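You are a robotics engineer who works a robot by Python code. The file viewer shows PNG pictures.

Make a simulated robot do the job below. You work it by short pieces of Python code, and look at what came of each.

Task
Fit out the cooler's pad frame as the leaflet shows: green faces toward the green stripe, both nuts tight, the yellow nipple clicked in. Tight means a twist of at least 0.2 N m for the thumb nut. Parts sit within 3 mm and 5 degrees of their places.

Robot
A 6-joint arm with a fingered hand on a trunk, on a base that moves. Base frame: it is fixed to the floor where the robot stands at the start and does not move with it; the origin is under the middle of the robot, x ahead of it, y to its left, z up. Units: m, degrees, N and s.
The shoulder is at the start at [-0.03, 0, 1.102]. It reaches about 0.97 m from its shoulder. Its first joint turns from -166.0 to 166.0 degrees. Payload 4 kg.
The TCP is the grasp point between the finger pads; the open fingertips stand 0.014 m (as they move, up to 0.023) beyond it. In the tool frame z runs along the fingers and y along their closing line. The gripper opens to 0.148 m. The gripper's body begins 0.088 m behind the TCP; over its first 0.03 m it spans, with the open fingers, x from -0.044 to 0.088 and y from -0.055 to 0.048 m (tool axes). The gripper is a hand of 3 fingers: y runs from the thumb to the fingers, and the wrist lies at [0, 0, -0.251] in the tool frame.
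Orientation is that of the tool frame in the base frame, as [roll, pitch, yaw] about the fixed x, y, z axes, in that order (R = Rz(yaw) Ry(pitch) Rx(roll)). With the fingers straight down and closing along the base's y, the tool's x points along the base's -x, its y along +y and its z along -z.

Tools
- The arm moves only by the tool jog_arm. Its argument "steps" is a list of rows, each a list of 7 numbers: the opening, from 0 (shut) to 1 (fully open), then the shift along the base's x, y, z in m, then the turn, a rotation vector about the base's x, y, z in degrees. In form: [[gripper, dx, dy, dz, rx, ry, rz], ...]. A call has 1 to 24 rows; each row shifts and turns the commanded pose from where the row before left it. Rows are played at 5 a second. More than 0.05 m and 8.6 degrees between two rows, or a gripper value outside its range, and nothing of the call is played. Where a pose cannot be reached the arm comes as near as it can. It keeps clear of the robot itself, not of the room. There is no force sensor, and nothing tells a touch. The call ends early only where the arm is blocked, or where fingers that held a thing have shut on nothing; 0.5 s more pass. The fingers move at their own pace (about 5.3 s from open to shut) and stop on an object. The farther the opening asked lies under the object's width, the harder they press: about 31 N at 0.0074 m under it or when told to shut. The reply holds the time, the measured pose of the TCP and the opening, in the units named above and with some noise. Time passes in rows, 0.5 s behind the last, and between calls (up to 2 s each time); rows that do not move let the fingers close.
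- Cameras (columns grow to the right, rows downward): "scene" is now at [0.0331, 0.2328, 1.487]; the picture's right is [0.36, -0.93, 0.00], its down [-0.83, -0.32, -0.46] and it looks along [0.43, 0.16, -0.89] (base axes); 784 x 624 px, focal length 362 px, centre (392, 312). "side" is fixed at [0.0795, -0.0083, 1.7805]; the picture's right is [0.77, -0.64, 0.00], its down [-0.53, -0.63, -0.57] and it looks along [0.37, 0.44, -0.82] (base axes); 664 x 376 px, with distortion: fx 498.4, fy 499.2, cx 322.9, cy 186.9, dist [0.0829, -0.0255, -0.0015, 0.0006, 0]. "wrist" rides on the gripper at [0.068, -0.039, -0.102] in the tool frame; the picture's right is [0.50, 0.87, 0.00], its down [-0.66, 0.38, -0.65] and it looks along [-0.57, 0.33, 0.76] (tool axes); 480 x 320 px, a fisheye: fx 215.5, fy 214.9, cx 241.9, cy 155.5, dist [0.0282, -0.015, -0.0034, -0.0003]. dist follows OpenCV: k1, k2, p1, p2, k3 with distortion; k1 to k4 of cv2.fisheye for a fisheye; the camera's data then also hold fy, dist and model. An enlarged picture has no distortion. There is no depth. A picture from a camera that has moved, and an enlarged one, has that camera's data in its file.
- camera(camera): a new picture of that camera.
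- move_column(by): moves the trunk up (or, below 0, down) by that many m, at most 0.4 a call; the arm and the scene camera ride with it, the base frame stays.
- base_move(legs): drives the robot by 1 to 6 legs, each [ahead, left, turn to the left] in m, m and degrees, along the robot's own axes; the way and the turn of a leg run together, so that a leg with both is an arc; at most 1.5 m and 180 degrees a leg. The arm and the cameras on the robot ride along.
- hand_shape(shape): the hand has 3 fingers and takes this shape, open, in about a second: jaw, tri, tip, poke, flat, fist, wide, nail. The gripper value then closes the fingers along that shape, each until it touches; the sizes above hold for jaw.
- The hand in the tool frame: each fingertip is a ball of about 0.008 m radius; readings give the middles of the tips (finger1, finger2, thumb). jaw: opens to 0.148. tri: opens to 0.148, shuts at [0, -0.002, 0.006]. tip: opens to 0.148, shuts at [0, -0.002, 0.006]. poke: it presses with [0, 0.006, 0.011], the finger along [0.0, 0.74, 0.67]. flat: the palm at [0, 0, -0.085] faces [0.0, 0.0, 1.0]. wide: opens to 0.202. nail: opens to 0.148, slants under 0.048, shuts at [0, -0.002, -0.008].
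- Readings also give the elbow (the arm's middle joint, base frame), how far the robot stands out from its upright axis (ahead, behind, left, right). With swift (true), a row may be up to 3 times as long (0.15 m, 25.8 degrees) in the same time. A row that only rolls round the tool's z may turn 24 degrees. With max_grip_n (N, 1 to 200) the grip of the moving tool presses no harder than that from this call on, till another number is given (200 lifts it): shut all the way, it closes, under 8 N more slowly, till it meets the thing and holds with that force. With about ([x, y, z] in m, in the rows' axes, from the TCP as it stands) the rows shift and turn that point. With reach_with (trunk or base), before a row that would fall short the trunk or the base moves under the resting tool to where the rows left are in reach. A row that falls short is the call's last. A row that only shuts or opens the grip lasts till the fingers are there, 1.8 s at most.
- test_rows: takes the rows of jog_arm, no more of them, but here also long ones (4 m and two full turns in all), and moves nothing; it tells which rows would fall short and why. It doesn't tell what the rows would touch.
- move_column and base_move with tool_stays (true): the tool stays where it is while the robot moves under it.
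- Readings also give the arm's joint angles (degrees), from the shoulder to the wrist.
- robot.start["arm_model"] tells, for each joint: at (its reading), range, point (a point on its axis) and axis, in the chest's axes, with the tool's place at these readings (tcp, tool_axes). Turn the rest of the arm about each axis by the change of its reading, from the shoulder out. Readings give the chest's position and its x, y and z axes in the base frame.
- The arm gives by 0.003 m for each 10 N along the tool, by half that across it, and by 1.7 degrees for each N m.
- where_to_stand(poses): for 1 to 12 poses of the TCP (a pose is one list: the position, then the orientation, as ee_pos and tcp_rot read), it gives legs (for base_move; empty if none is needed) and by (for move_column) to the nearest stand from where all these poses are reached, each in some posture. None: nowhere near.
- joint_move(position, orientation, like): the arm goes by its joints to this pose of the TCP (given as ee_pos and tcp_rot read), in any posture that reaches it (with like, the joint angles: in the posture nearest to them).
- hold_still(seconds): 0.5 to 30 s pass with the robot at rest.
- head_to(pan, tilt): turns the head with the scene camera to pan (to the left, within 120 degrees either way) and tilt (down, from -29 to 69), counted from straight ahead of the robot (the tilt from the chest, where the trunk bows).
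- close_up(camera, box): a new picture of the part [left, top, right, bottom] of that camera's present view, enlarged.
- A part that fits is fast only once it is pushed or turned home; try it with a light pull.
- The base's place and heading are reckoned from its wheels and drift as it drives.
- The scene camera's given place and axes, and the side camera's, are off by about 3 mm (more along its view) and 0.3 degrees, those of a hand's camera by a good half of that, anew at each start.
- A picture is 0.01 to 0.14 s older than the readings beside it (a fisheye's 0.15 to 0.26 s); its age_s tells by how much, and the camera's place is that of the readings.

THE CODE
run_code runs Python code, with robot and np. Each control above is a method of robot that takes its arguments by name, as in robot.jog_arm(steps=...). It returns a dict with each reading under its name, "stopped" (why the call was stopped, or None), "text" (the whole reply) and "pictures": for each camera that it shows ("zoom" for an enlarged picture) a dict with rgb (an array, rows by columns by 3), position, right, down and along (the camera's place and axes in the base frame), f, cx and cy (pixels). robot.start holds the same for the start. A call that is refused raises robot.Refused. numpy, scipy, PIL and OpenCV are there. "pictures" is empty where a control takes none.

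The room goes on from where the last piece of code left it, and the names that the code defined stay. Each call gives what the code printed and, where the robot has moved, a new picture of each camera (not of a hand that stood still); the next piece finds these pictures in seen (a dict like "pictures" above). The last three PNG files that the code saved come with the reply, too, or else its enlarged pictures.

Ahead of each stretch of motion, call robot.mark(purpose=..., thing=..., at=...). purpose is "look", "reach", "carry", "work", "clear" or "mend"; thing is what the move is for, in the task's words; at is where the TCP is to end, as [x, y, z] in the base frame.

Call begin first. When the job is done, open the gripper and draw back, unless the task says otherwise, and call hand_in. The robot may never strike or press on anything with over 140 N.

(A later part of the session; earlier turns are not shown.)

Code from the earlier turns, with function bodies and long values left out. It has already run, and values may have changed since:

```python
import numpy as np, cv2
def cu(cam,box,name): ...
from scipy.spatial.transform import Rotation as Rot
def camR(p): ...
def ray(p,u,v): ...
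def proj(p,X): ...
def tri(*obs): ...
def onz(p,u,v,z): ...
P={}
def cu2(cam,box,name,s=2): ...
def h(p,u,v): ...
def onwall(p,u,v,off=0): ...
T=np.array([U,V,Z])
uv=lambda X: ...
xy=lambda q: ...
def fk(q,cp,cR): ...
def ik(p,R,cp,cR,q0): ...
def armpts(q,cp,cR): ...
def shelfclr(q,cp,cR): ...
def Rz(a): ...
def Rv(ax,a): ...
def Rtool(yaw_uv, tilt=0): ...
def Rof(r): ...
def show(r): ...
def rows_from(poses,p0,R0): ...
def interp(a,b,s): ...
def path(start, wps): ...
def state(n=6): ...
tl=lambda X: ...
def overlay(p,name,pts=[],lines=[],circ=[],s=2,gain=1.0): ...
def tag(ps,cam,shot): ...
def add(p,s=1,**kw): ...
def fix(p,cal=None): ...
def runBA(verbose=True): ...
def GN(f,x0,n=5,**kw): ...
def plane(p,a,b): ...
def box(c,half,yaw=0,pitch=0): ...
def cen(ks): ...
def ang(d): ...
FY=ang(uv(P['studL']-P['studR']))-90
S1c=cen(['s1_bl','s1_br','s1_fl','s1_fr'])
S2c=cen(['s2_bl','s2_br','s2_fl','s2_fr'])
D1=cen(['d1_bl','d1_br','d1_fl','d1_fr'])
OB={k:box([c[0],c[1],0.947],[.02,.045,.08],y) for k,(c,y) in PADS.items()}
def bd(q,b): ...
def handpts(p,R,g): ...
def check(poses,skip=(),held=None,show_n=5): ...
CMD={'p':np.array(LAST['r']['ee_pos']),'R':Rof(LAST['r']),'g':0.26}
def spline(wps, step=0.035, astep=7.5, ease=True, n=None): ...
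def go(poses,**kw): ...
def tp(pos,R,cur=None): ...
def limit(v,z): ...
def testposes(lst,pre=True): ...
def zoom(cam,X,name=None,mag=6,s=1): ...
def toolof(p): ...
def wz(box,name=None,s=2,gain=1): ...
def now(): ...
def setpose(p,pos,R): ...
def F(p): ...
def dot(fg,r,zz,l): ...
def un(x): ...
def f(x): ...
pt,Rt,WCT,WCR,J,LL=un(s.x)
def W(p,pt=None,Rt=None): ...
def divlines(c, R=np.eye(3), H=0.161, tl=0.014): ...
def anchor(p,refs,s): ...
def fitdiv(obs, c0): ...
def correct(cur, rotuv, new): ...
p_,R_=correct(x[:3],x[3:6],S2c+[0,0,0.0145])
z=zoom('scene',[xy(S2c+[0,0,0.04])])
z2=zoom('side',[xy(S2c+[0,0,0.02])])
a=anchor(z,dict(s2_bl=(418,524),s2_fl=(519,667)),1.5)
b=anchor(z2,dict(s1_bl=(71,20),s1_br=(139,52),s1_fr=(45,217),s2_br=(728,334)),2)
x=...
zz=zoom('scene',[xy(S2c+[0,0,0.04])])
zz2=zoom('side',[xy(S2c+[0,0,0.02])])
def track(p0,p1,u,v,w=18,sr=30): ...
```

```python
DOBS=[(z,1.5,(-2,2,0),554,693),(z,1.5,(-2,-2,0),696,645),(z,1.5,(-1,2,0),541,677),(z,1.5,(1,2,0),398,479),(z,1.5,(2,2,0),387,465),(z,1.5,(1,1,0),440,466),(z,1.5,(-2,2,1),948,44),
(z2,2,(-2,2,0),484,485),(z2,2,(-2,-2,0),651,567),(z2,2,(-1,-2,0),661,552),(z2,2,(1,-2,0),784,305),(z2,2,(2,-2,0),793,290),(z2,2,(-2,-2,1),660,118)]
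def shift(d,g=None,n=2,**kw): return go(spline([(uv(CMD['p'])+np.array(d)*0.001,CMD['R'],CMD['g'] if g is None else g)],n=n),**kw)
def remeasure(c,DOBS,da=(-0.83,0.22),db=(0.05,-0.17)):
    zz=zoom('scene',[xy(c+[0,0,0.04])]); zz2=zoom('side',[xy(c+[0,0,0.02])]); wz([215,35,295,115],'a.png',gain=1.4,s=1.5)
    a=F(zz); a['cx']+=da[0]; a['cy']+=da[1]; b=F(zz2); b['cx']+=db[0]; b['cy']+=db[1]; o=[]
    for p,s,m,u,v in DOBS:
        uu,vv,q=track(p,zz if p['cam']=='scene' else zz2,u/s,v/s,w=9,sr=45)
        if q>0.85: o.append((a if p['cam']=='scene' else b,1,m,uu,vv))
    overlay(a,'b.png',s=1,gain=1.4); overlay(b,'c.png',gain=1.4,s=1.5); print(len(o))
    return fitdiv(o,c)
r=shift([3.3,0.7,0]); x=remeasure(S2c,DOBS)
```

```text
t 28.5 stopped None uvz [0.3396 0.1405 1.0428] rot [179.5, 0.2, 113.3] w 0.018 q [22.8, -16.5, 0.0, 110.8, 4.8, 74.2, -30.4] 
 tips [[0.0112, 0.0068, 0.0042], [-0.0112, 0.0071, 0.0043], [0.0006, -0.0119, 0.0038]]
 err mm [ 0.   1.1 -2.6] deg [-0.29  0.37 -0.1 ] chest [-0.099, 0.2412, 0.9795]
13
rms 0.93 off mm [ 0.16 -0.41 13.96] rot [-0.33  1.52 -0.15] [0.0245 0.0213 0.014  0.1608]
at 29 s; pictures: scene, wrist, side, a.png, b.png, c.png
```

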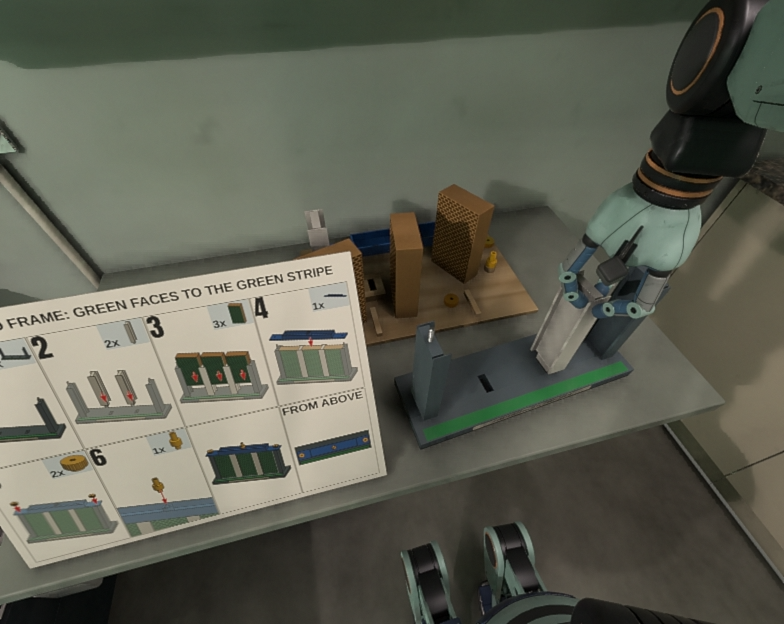

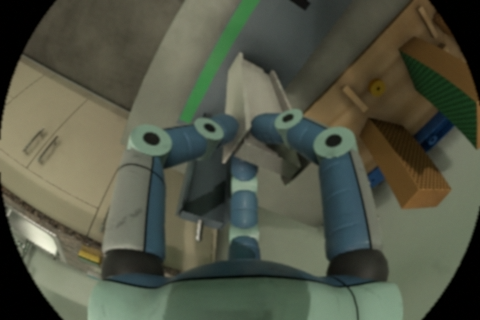

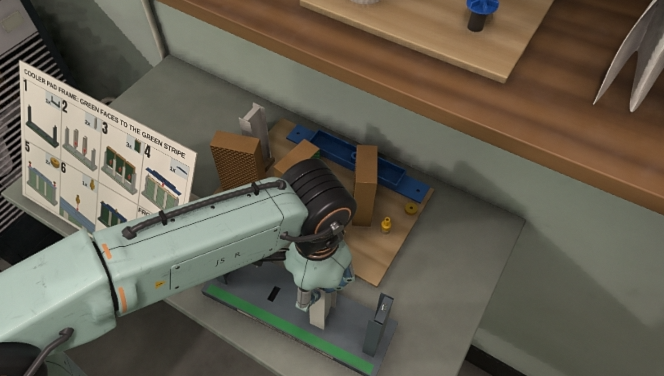

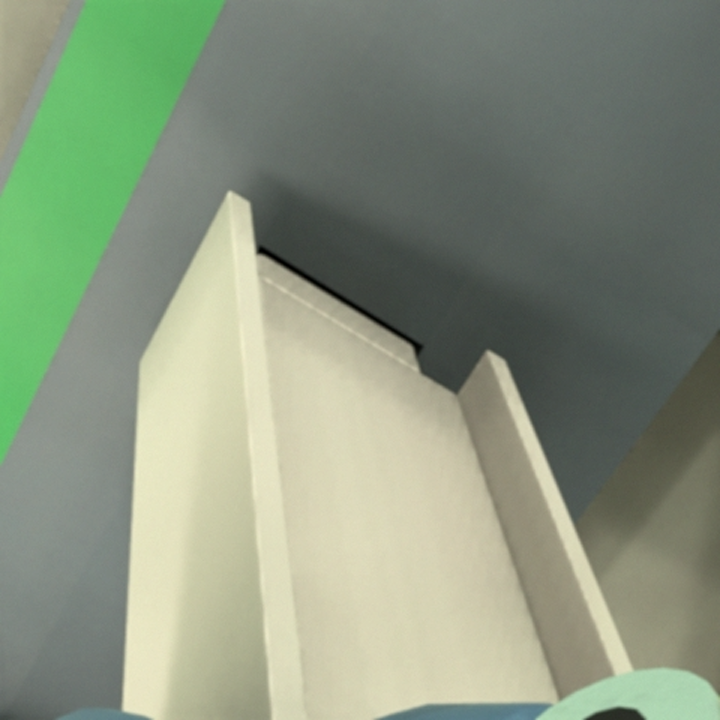

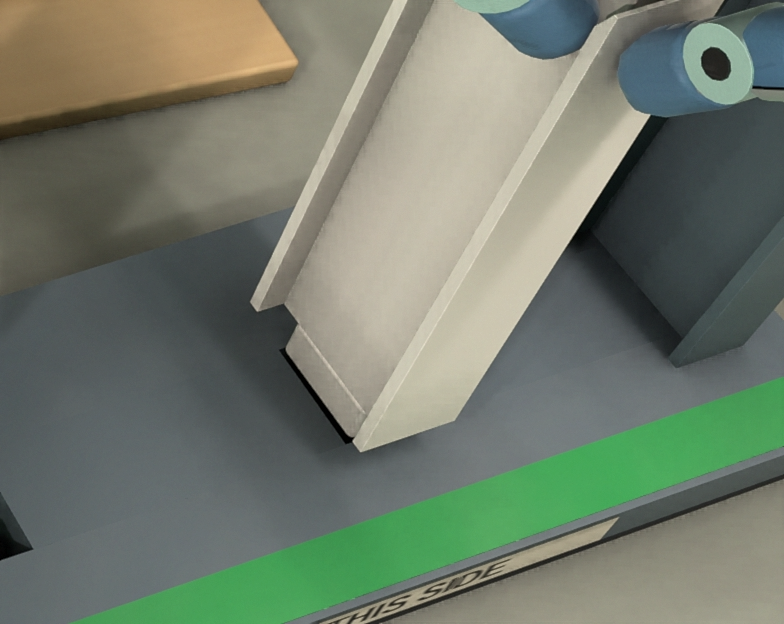

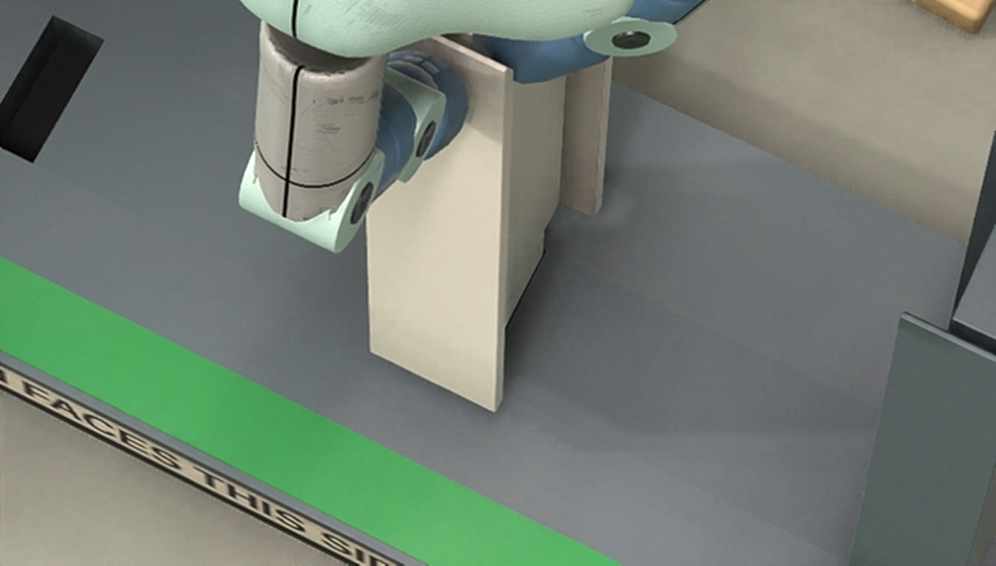

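```python
r=go(spline([(uv(CMD['p'])+[0.0002,0.0004,-0.001],CMD['R'],0),(uv(CMD['p'])+[-0.0005,0.0004,-0.0055],CMD['R'],0)],step=0.002)); x=remeasure(S2c,DOBS)
```

```text
t 29.8 stopped None uvz [0.3381 0.1404 1.0398] rot [179.4, 0.3, 113.3] w 0.0179 q [22.8, -16.5, 0.0, 111.6, 4.8, 73.3, -30.4] 
 tips [[0.0112, 0.0068, 0.0042], [-0.0112, 0.0071, 0.0043], [0.0006, -0.0119, 0.0038]]
 err mm [-1.   0.6 -0.1] deg [-0.38  0.26 -0.1 ] chest [-0.099, 0.2412, 0.9795]
13
rms 0.89 off mm [ 0.34 -0.29  9.2 ] rot [-0.21  1.16 -0.49] [0.0244 0.0213 0.0141 0.1605]
at 30 s; pictures: scene, wrist, side, a.png, b.png, c.png
```

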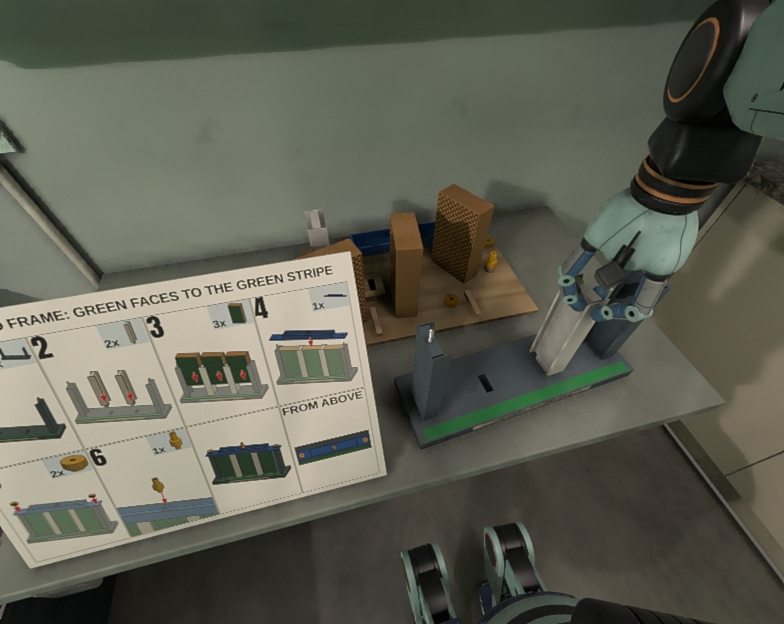

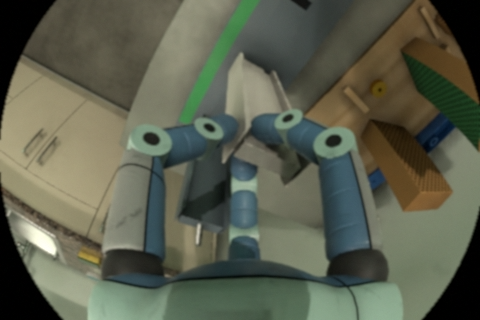

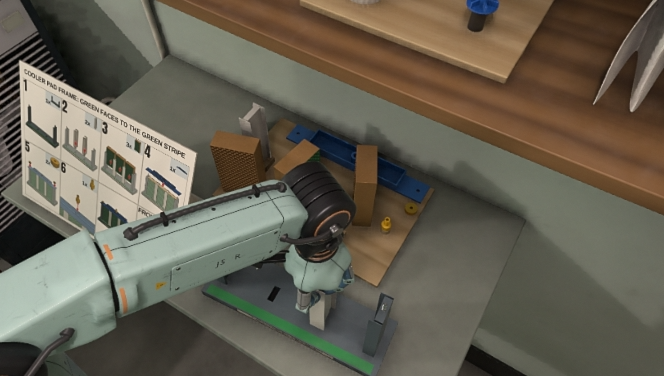

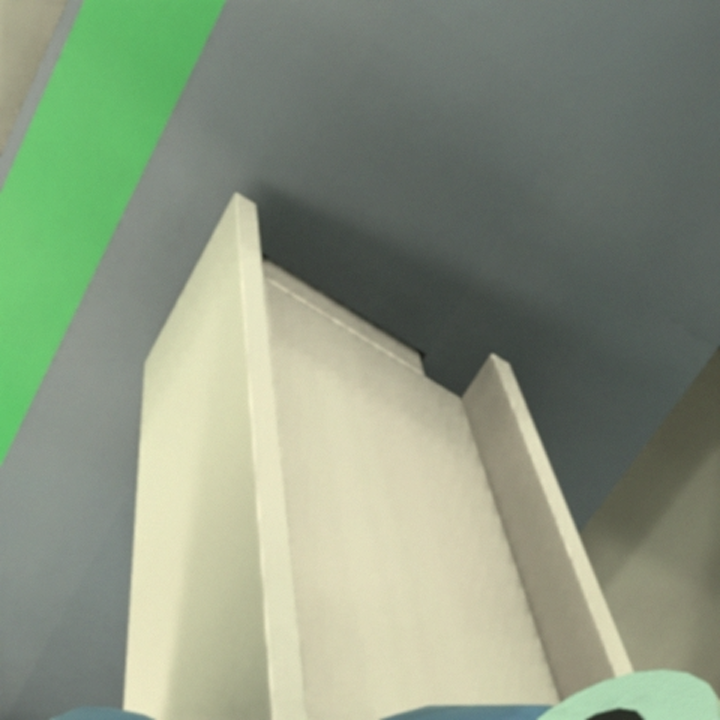

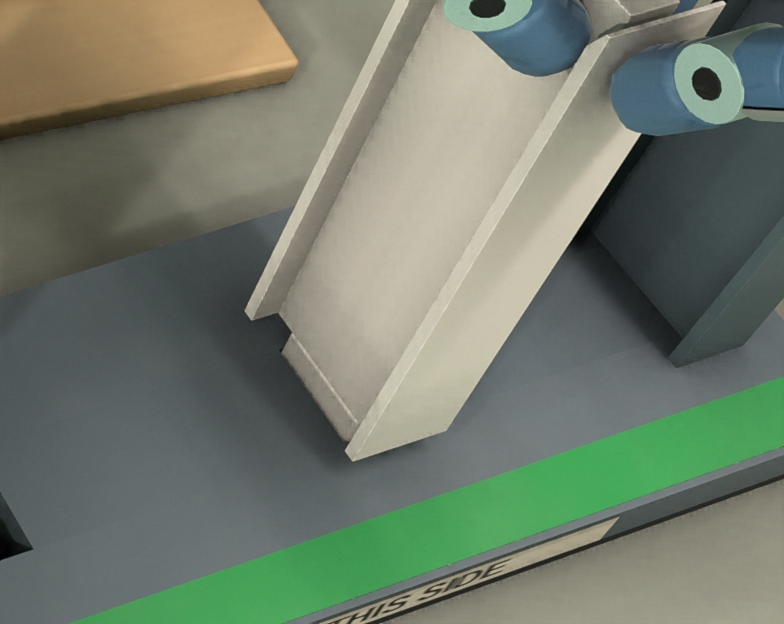

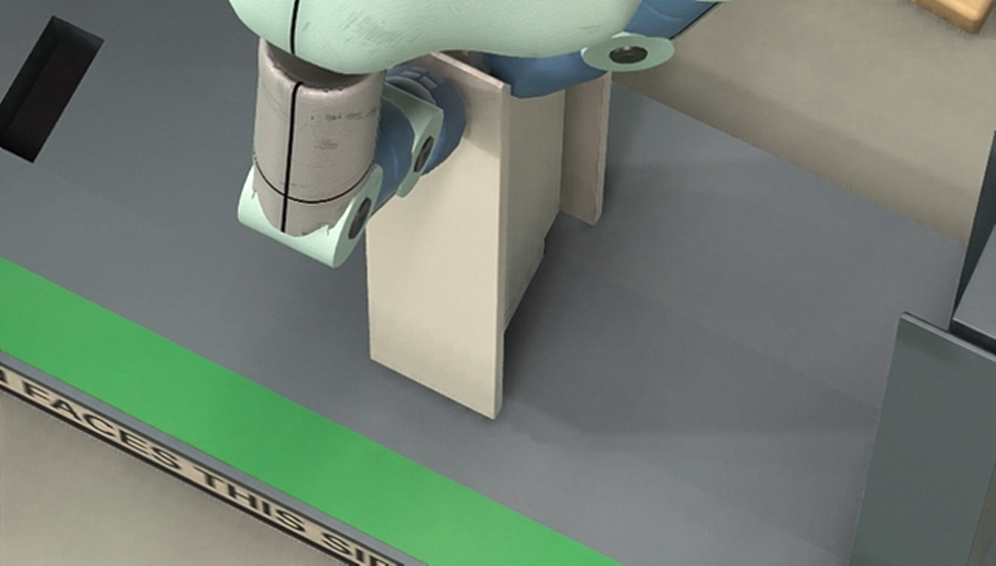

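```python
robot.mark(purpose='work',thing='first divider',at=list(map(float,CMD['p']+xy([-0.003,-0.0004,-0.0115]))))
r=go(spline([(uv(CMD['p'])+[-0.0025,-0.0003,-0.005],CMD['R'],0),(uv(CMD['p'])+[-0.003,-0.0004,-0.0115],CMD['R'],0)],step=0.003)); x=remeasure(S2c,DOBS)
```

```text
t 31.2 stopped None uvz [0.3355 0.1394 1.0297] rot [179.3, 0.4, 113.2] w 0.0179 q [22.9, -16.6, 0.0, 113.4, 4.9, 71.6, -30.7] 
 tips [[0.0112, 0.0068, 0.0042], [-0.0112, 0.0071, 0.0043], [0.0006, -0.0119, 0.0038]]
 err mm [-0.6 -0.1  1.3] deg [-0.47  0.15 -0.2 ] chest [-0.0993, 0.2412, 0.9796]
10
rms 15.76 off mm [ 0.07 -0.23  0.31] rot [-0.01  0.05 -0.79] [0.0246 0.021  0.0141 0.161 ]
at 31 s; pictures: scene, wrist, side, a.png, b.png, c.png
```

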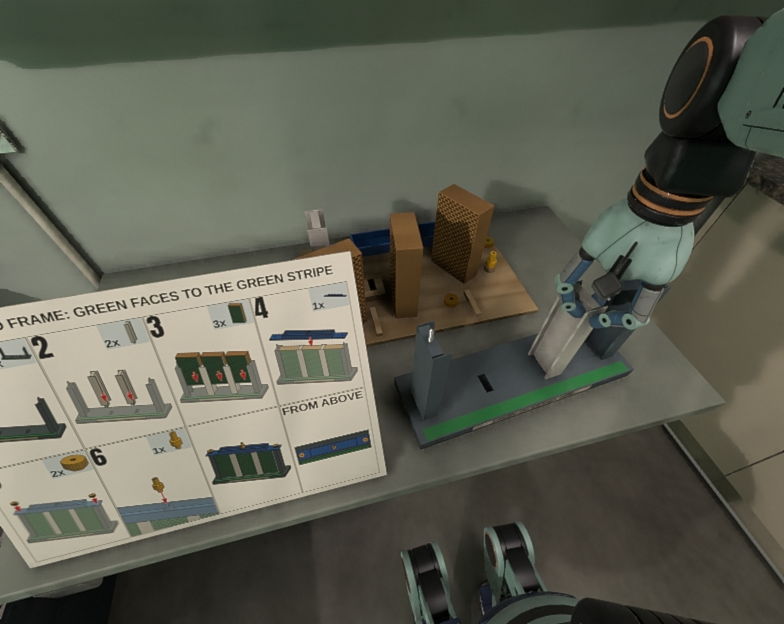

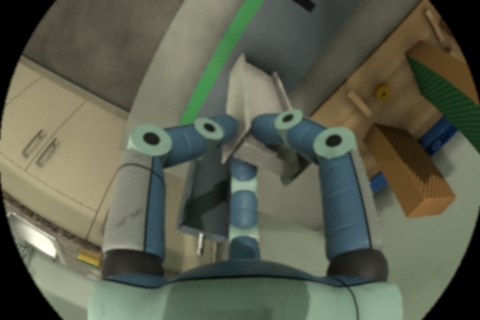

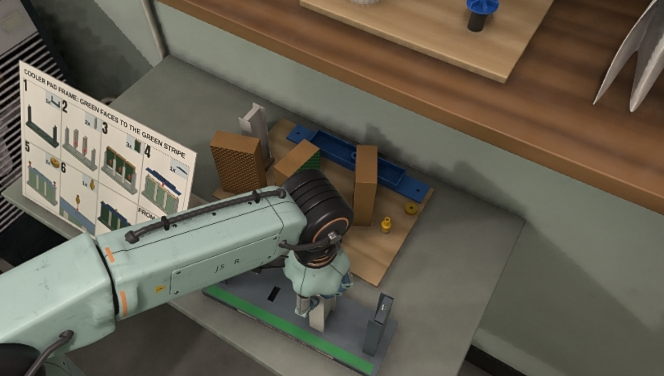

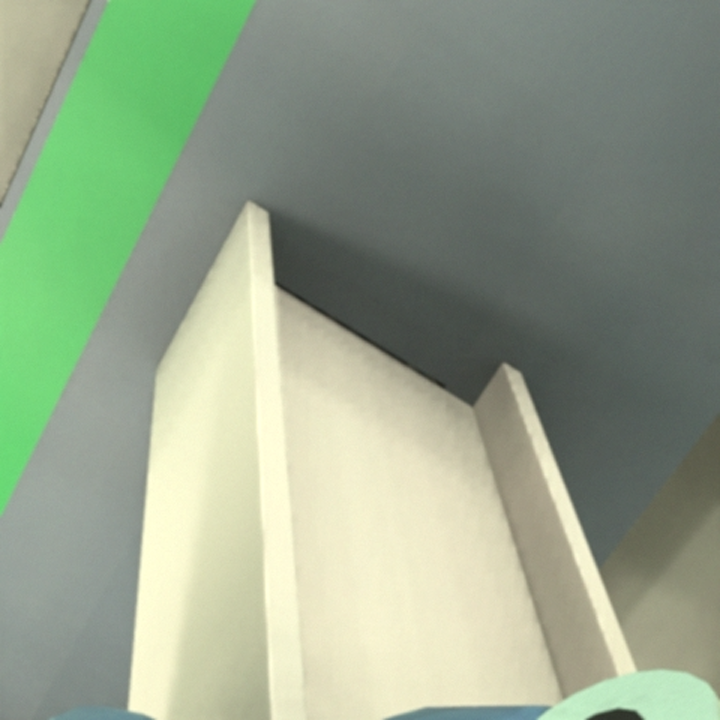

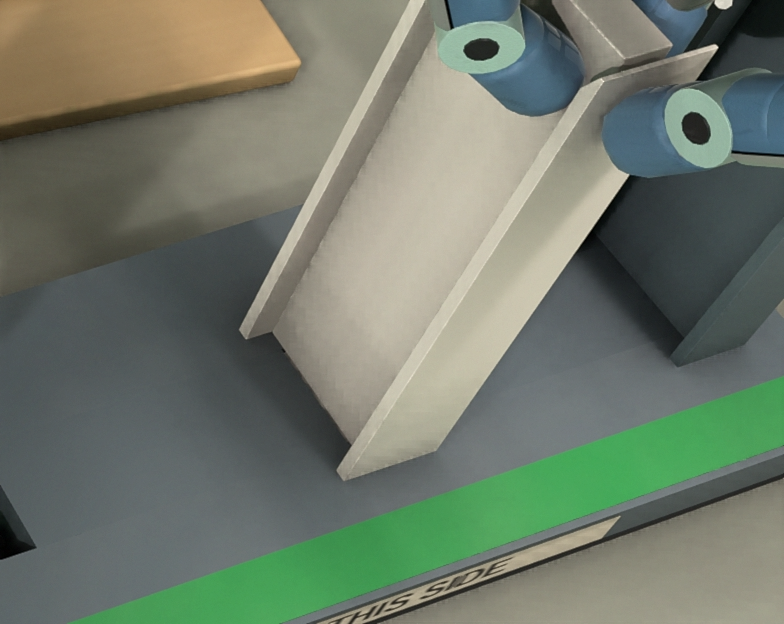

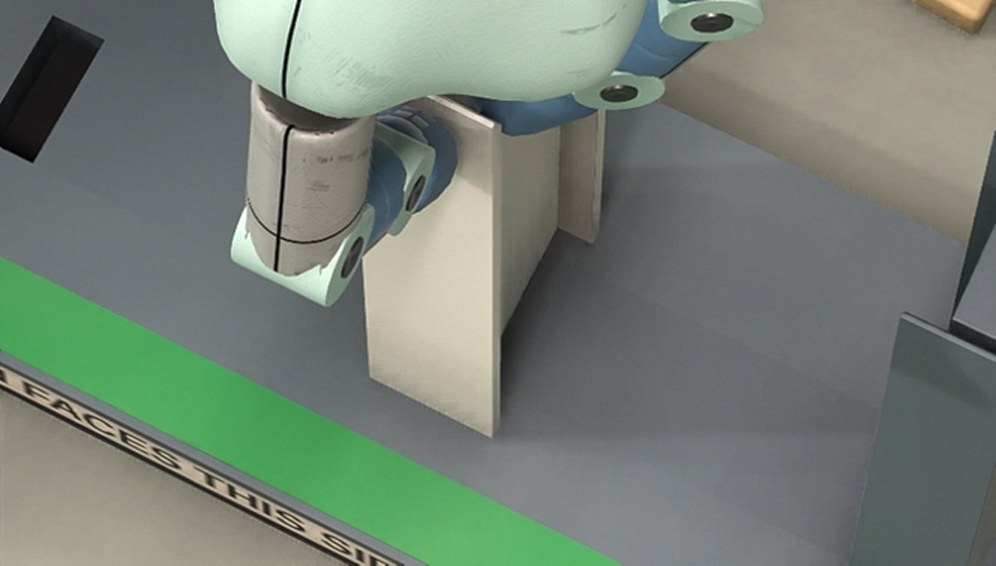

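```python
OB['e2']=box([S2c[0],S2c[1],0.959],[.024,.014,.0805],FY)
c0=uv(CMD['p'])
robot.mark(purpose='clear',thing='first divider',at=list(map(float,xy([c0[0],c0[1],1.06]))))
r=go([(CMD['p'],CMD['R'],0.2)])
ps=spline([((c0[0],c0[1],1.058),Rtool(FY),0.2,0.015),((0.36,0.16,1.066),Rtool(4),0.2,0.03),((0.45,0.26,1.064),Rtool(2),0.2),((0.53,0.38,1.064),Rtool(0),0.2),((0.5705,0.4475,1.063),Rtool(0),0.2,0.03),((0.571,0.4485,1.058),Rtool(0),0.2,0.006)],step=0.042)
check(ps,skip=[]); t=robot.test_rows(steps=rows_from(ps,CMD['p'],CMD['R'])); print(len(ps),t['text'])
if not t.get('would fall short'):
    robot.mark(purpose='reach',thing='second divider',at=list(map(float,xy((0.571,0.4485,1.036)))))
    r=go(ps); now()
    w1_=wz([170,50,314,194]); overlay(W(w1_),'a.png',pts=[P[k] for k in P if k[:2]=='d1' or k[0] in 'AB'])
    z=zoom('scene',[P['d1_bl']]); overlay(F(z),'b.png',pts=[P[k] for k in P if k[:2]=='d1']+[CMD['p']+CMD['R']@dot(fg,*J[fg,j],sd*LL[j]) for fg,sd in (('1',-1),('2',1)) for j in 'pd'],s=1.5)
    z2=zoom('side',[xy(S2c+[0,0,0.08])],mag=5); overlay(F(z2),'c.png',lines=divlines(S2c+[0,0,0.161],Rz(FY))[:5])
```

```text
t 32.5 stopped None uvz [0.3356 0.1408 1.027 ] rot [179.2, -0.1, 113.2] w 0.0302 q [23.2, -16.6, 0.0, 113.8, 5.5, 71.3, -31.2] 
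 tips [[0.0177, 0.0107, 0.0049], [-0.019, 0.0109, 0.0047], [0.0, -0.0225, 0.0054]]
 err mm [-0.5  1.4 -1.4] deg [ 0.04  0.1  -0.2 ] chest [-0.099, 0.2412, 0.9795]
clear [('e2', (-0.0052, 0)), ('d1', (0.0015, 14)), ('shelf', (0.01, 9)), ('A', (0.0186, 14)), ('B', (0.0223, 8))]
q [-24. -17.  52.  -5.  73. -31.] [ 23.  24. 112.   5.  93.  21.] end [-24.  24.  52.  -5.  92.  21.]
15 every row is in reach
fingertips at the last pose, as now bent (base frame): [[0.406, 0.625, 1.052], [0.417, 0.59, 1.052], [0.38, 0.598, 1.052]]
t 36.0 stopped None uvz [0.5691 0.4488 1.0579] rot [-180.0, 0.2, 108.0] w 0.0303 q [-23.9, 24.1, 0.0, 52.9, -4.9, 92.2, 21.7] 
 tips [[0.0187, 0.0108, 0.0064], [-0.019, 0.0109, 0.0047], [0.0, -0.0225, 0.0054]]
 err mm [-1.9  0.3 -0.1] deg [-0.2   0.   -0.23] chest [-0.0991, 0.2412, 0.9795]
cam-tool [0.5699 0.4487 1.0572] [-0.15  0.13 -0.26] cmd [0.571  0.4485 1.058 ]
at 36 s; pictures: scene, wrist, side, a.png, b.png, c.png
```

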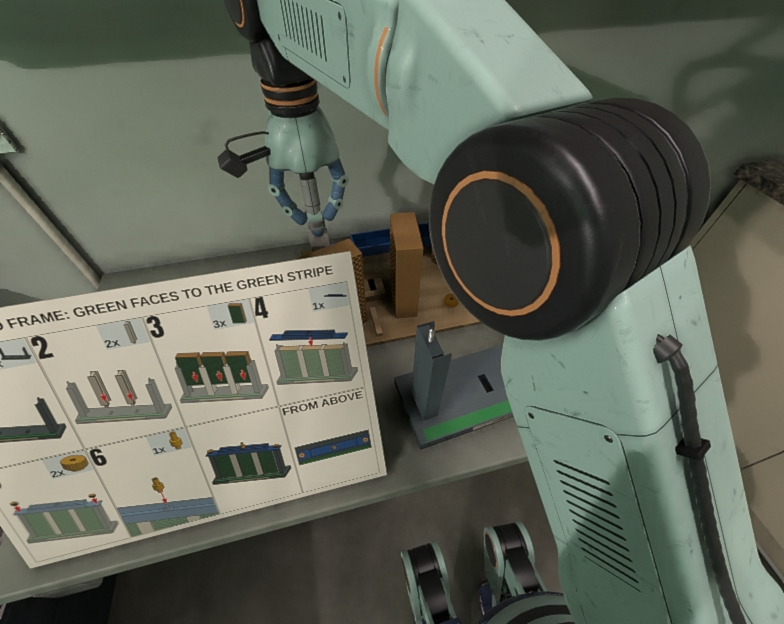

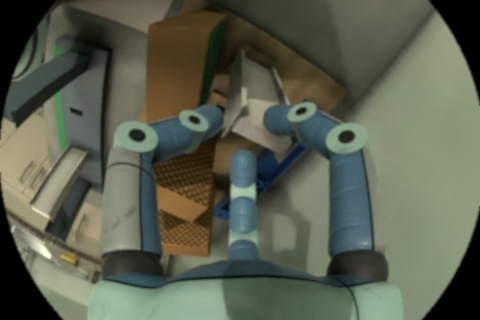

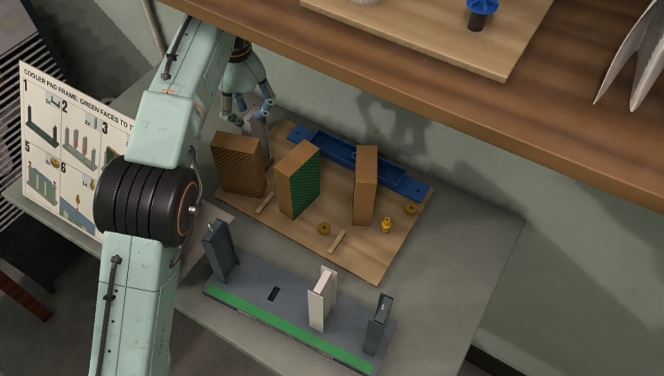

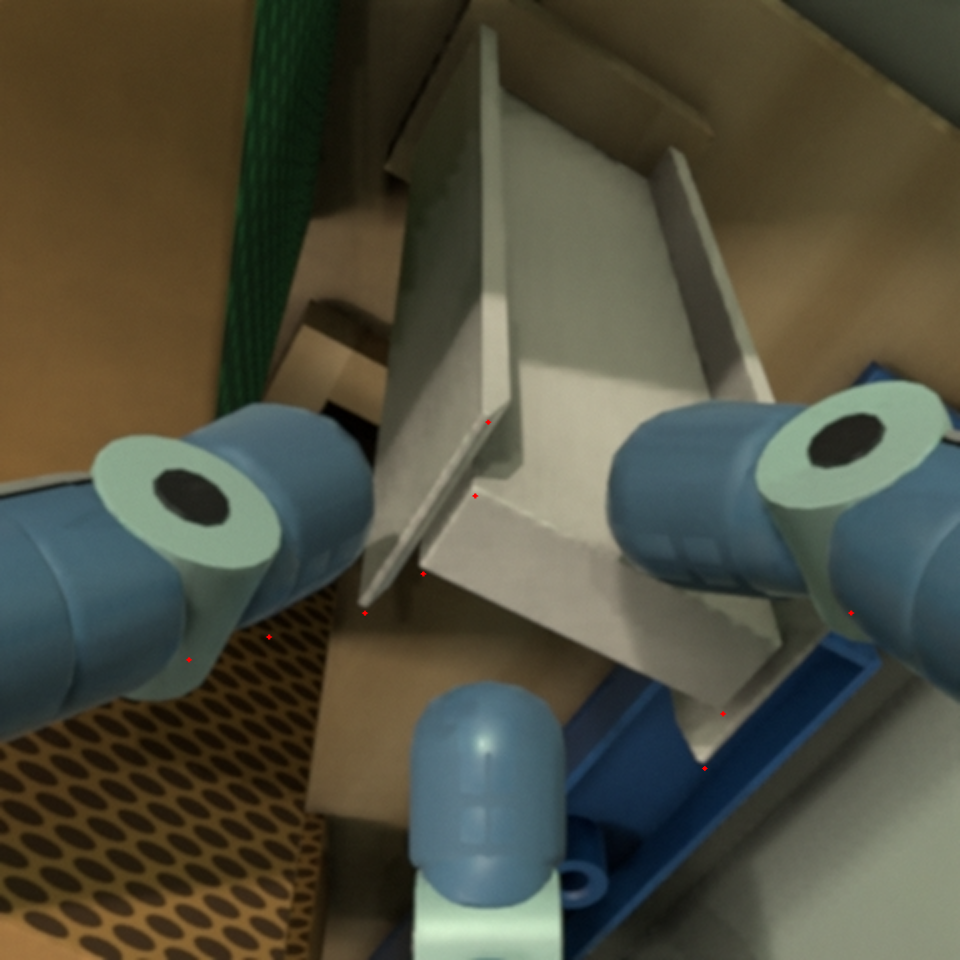

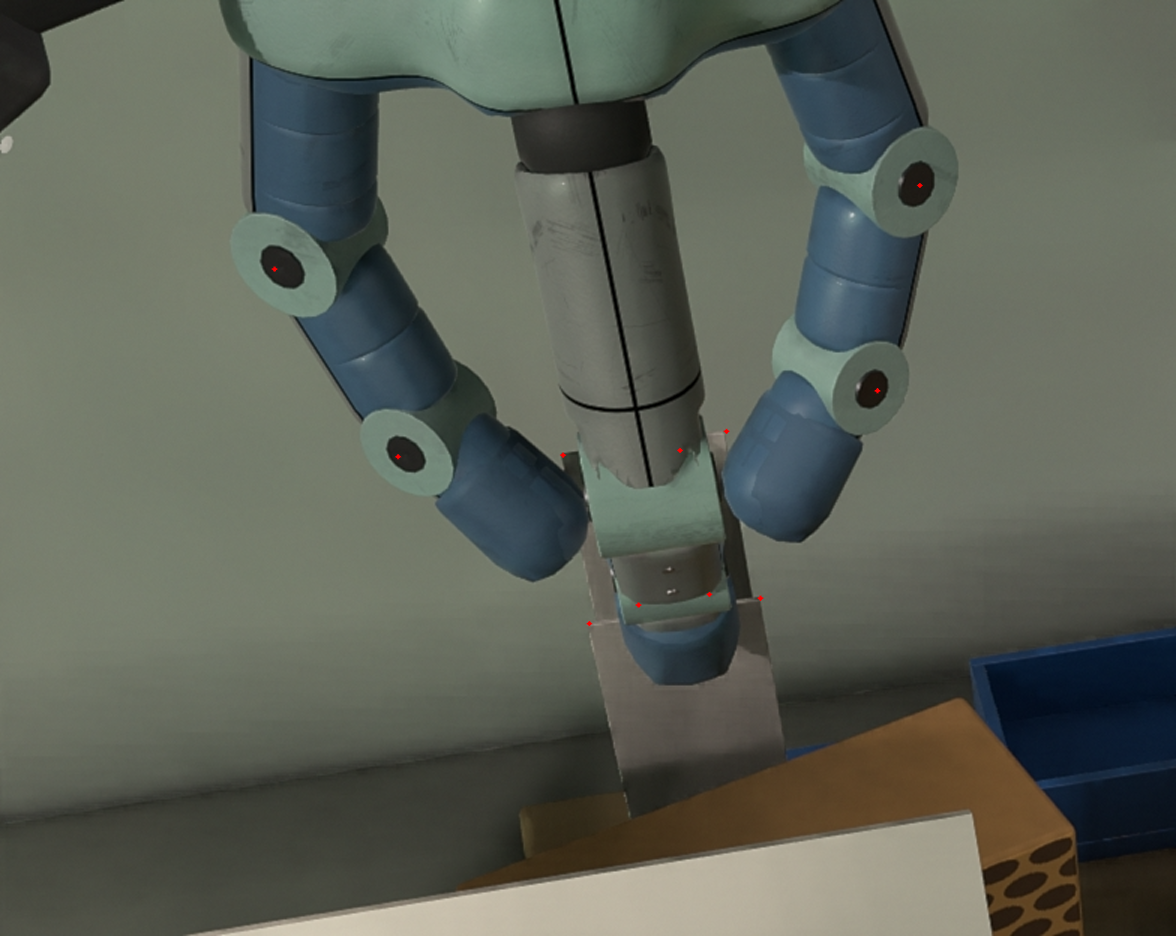

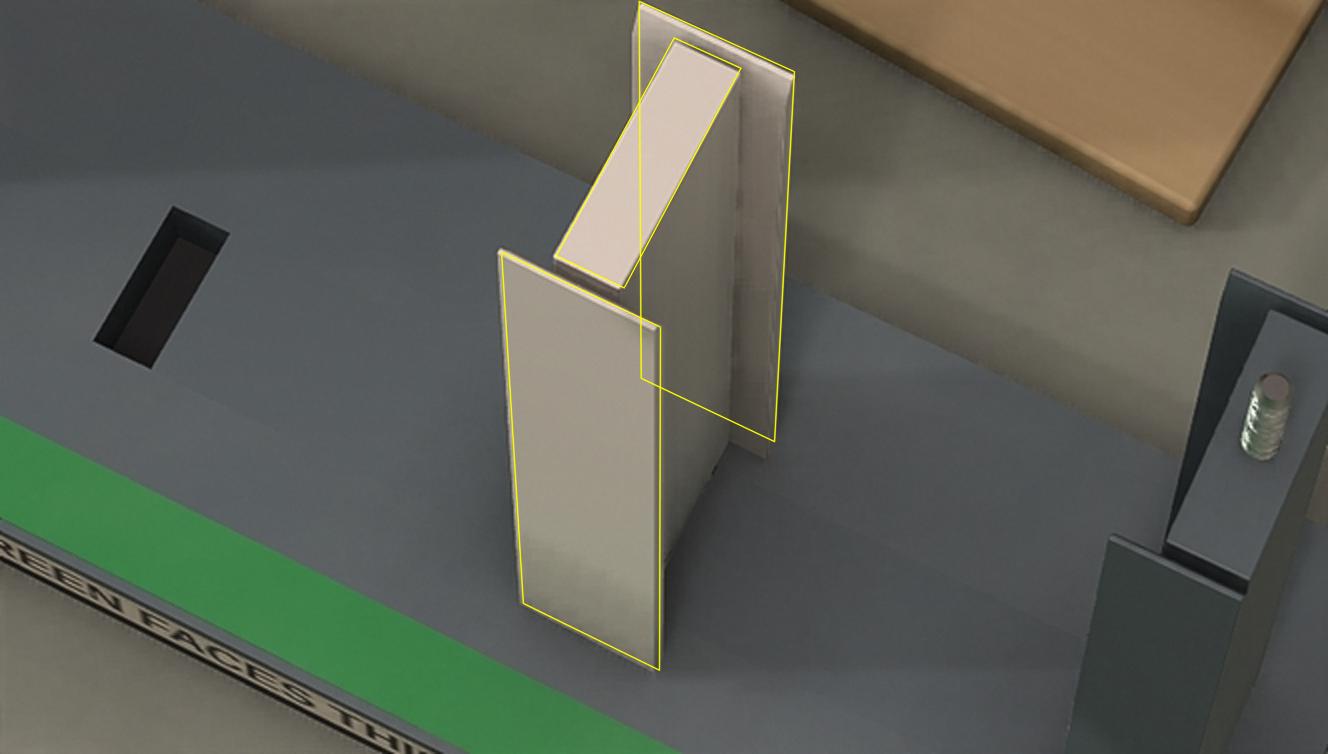

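```python
g=(0.5717,0.4488,1.0362)
ps=spline([(g,Rtool(0),0.2)],step=0.009)+[(xy(g),Rtool(0),0.0)]*2
r=go(ps,max_grip_n=20)
if r['grip_width']>0.012 and not r['stopped']:
    robot.mark(purpose='carry',thing='second divider',at=list(map(float,xy((0.328,0.241,1.03)))))
    r=go(spline([((0.5712,0.4488,1.0585),Rtool(0),0)],step=0.007))
c=uv(CMD['p'])+[0.016,0,0.008]
w1_=wz([170,40,314,184]); overlay(W(w1_),'a.png',lines=divlines(c),gain=1.4)
z=zoom('side',[xy(c-[0,0,0.06])],mag=5); overlay(F(z),'b.png',lines=divlines(c),s=1.5,gain=1.4)
```

```text
t 38.5 stopped None uvz [0.5706 0.4495 1.0356] rot [-180.0, 0.1, 108.1] w 0.0136 q [-23.6, 23.6, 0.0, 57.3, -4.9, 88.2, 21.7] 
 tips [[0.011, 0.0052, 0.0045], [-0.011, 0.0059, 0.005], [-0.0004, -0.0112, 0.0043]]
 err mm [-1.1  0.7 -0.6] deg [-0.1   0.   -0.13] chest [-0.099, 0.2413, 0.9795]
t 39.8 stopped None uvz [0.5703 0.4503 1.0574] rot [-180.0, 0.2, 108.1] w 0.0138 q [-23.9, 24.3, 0.0, 52.5, -4.9, 92.3, 21.6] 
 tips [[0.0104, 0.0057, 0.0054], [-0.011, 0.0059, 0.005], [0.0001, -0.0125, 0.0041]]
 err mm [-0.9  1.5 -1.1] deg [-0.2   0.   -0.13] chest [-0.099, 0.2413, 0.9795]
at 40 s; pictures: scene, wrist, side, a.png, b.png
```

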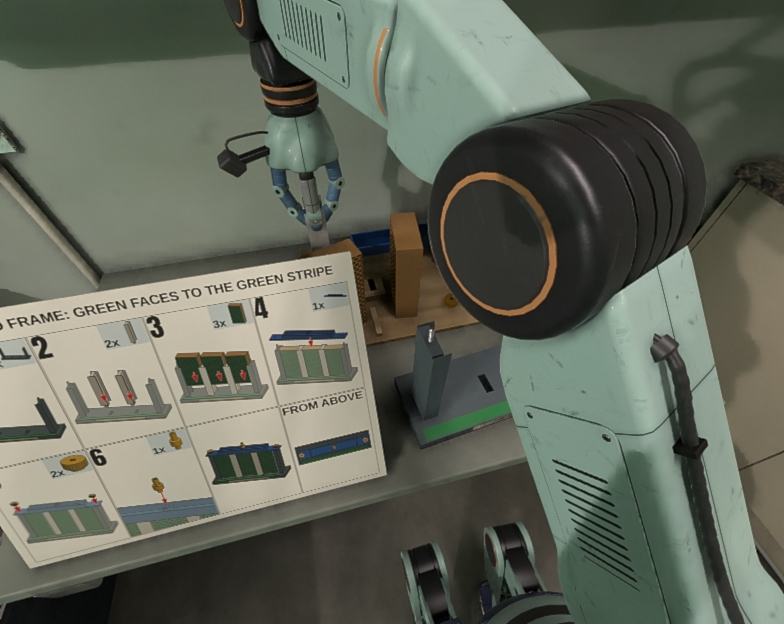

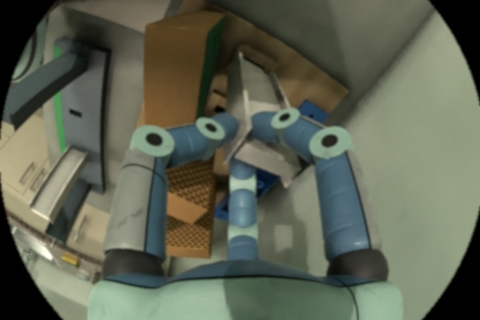

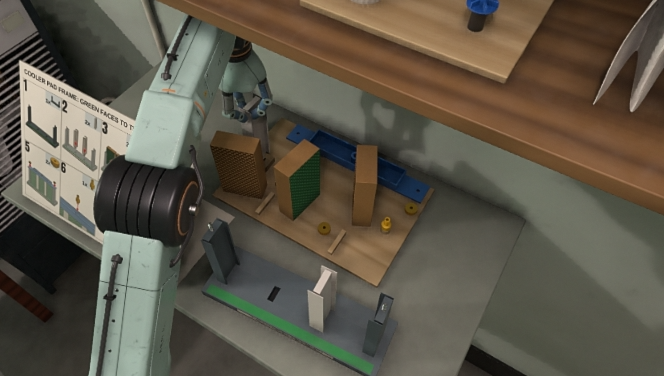

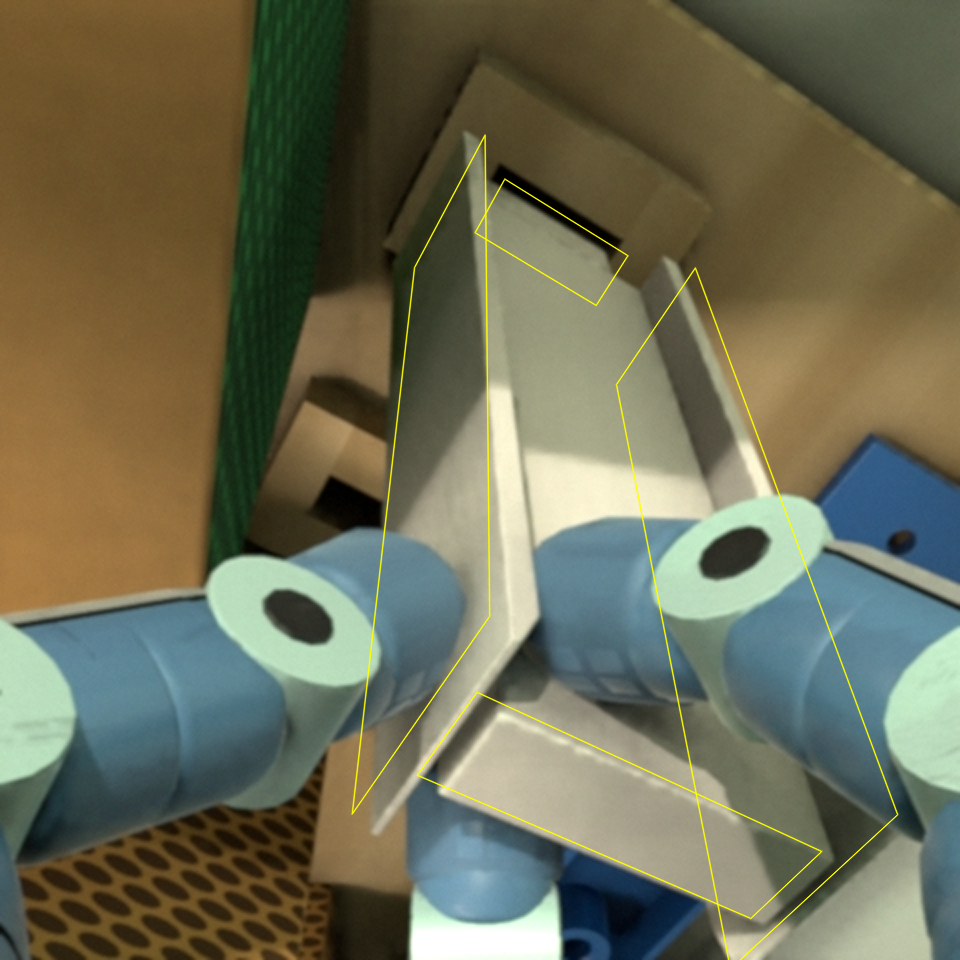

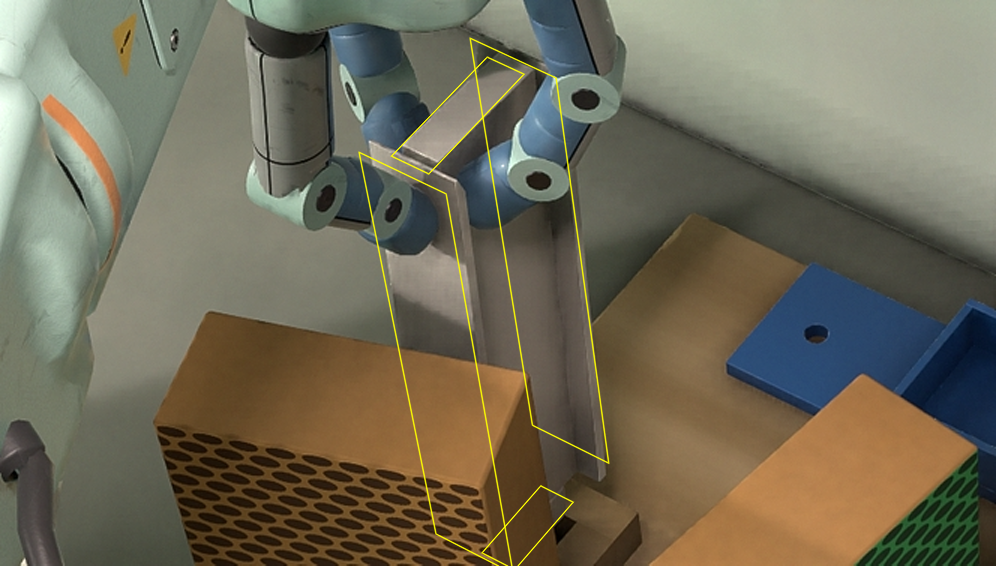

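```python
a=W(w1_); b=F(z)
x=fitdiv([(a,2,(-2,2,0),463,130),(a,2,(-2,-2,0),394,262),(a,2,(1,2,0),666,257),(a,2,(2,2,0),678,264),(a,2,(-1,1,1),498,711),(a,2,(-1,-1,1),438,792),(a,2,(1,-1,1),765,924),(a,2,(1,1,1),834,860),(a,2,(-2,-2,1),373,833),(b,1.5,(-2,2,1),369,142),(b,1.5,(-2,-2,1),457,183),(b,1.5,(1,-2,0),602,481)],D1-[0,0,0.161])
Rd=Rot.from_rotvec(x[3:6]).as_matrix()@Rz(FY)   # uv axes
hp=CMD['R'].T@(xy(x[:3])-CMD['p']); hR=CMD['R'].T@T.T@Rd
def toolfor(c,yaw,tilt=0):
    R=T.T@Rv([0,1,0],-tilt)@Rz(yaw)@hR.T; return uv(xy(c)-R@hp),R
held=[hp+hR@np.array([sy*0.024,sx*0.014,zz]) for sx in(-1,1) for sy in(-1,0,1) for zz in(0,0.06,0.12,0.161)]+[hp+hR@np.array([0,0,-0.013])]
zb=0.9055
ps=spline([(*toolfor((0.589,0.425,zb),0,-1),0,0.02),(*toolfor((0.588,0.383,zb),0),0,0.022),(*toolfor((0.572,0.368,zb),0),0,0.015),(*toolfor((0.54,0.3675,zb),0),0,0.022),(*toolfor((0.474,0.367,zb),0),0,0.026),(*toolfor((0.44,0.325,zb),1),0,0.03),(*toolfor((0.39,0.265,zb),4),0,0.03),(*toolfor(S1c+[0.003,0.001,0.023],FY),0,0.025),(*toolfor(S1c+[0,0,0.018],FY),0,0.006)])
check(ps,skip=['d1'],held=held,show_n=7); t=robot.test_rows(steps=rows_from(ps,CMD['p'],CMD['R'])); print(len(ps),t['text'])
```

```text
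rms 1.52 off mm [-3.02 -0.99 22.9 ] rot [-0.17  2.4  -5.81] [0.0244 0.0214 0.0141 0.1605]
clear [('B*', (0.0108, 6)), ('A*', (0.0137, 6)), ('shelf', (0.0148, 6)), ('A', (0.0206, 2)), ('B', (0.0229, 6)), ('leaflet', (0.0232, 8)), ('tray*', (0.0254, 0))]
q [-23. -24.  54.  -5.  73. -10.] [  2.  23. 116.   1.  91.  20.] end [  2. -24. 116.   1.  73. -10.]
17 every row is in reach
fingertips at the last pose, as now bent (base frame): [[0.234, 0.345, 1.043], [0.243, 0.324, 1.043], [0.222, 0.327, 1.043]]
at 40 s; pictures: scene, wrist, side
```

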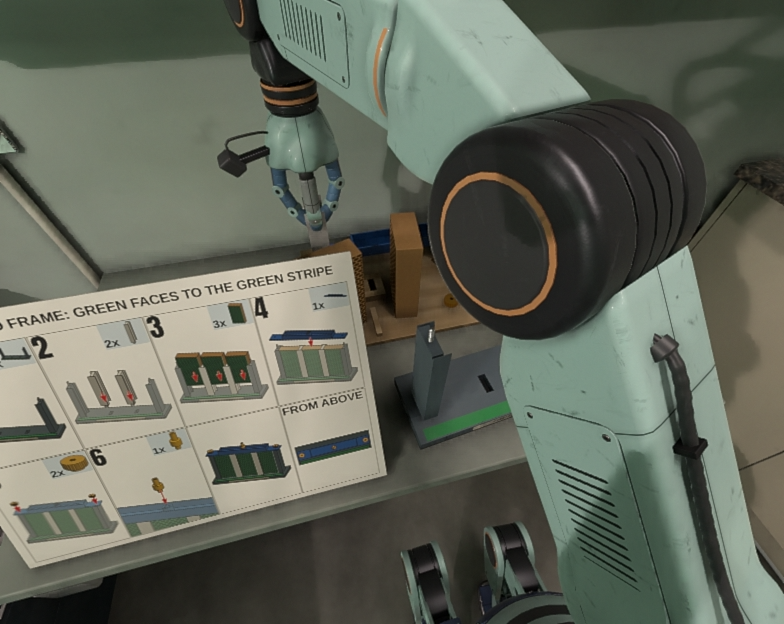

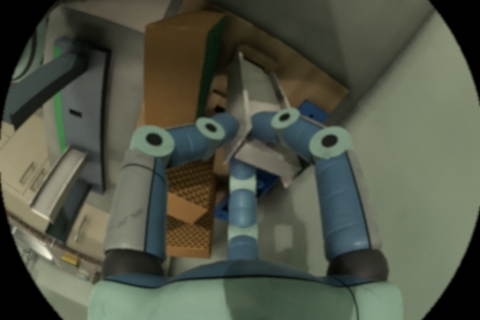

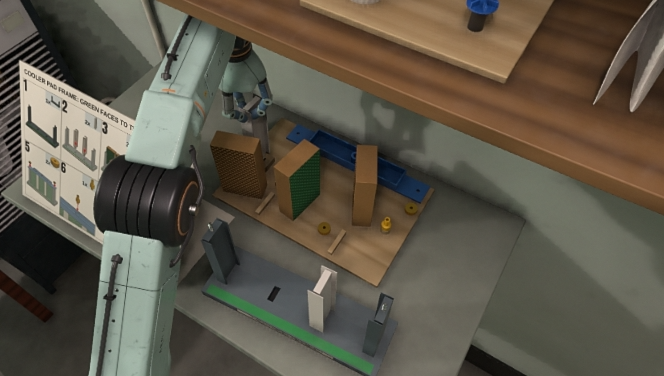

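```python
r=go(ps); del OB['d1']
w1_=wz([215,35,295,115],'a.png',gain=1.4,s=1.5)
z=zoom('scene',[xy(S1c+[0,0,0.065])]); z2=zoom('side',[xy(S1c+[0,0,0.03])])
overlay(F(z),'b.png',s=1.5,gain=1.4); overlay(F(z2),'c.png',gain=1.4)
```

```text
t 43.7 stopped None uvz [0.3254 0.2424 1.0464] rot [177.7, 0.1, 114.0] w 0.0139 q [1.7, -23.7, 0.0, 116.4, 0.6, 73.2, -9.3] 
 tips [[0.0104, 0.0057, 0.0054], [-0.0105, 0.0076, 0.0055], [0.0001, -0.0115, 0.0035]]
 err mm [-0.1  0.5 -2.1] deg [-0.16  0.09 -0.04] chest [-0.099, 0.2412, 0.9795]
at 44 s; pictures: scene, wrist, side, a.png, b.png, c.png
```

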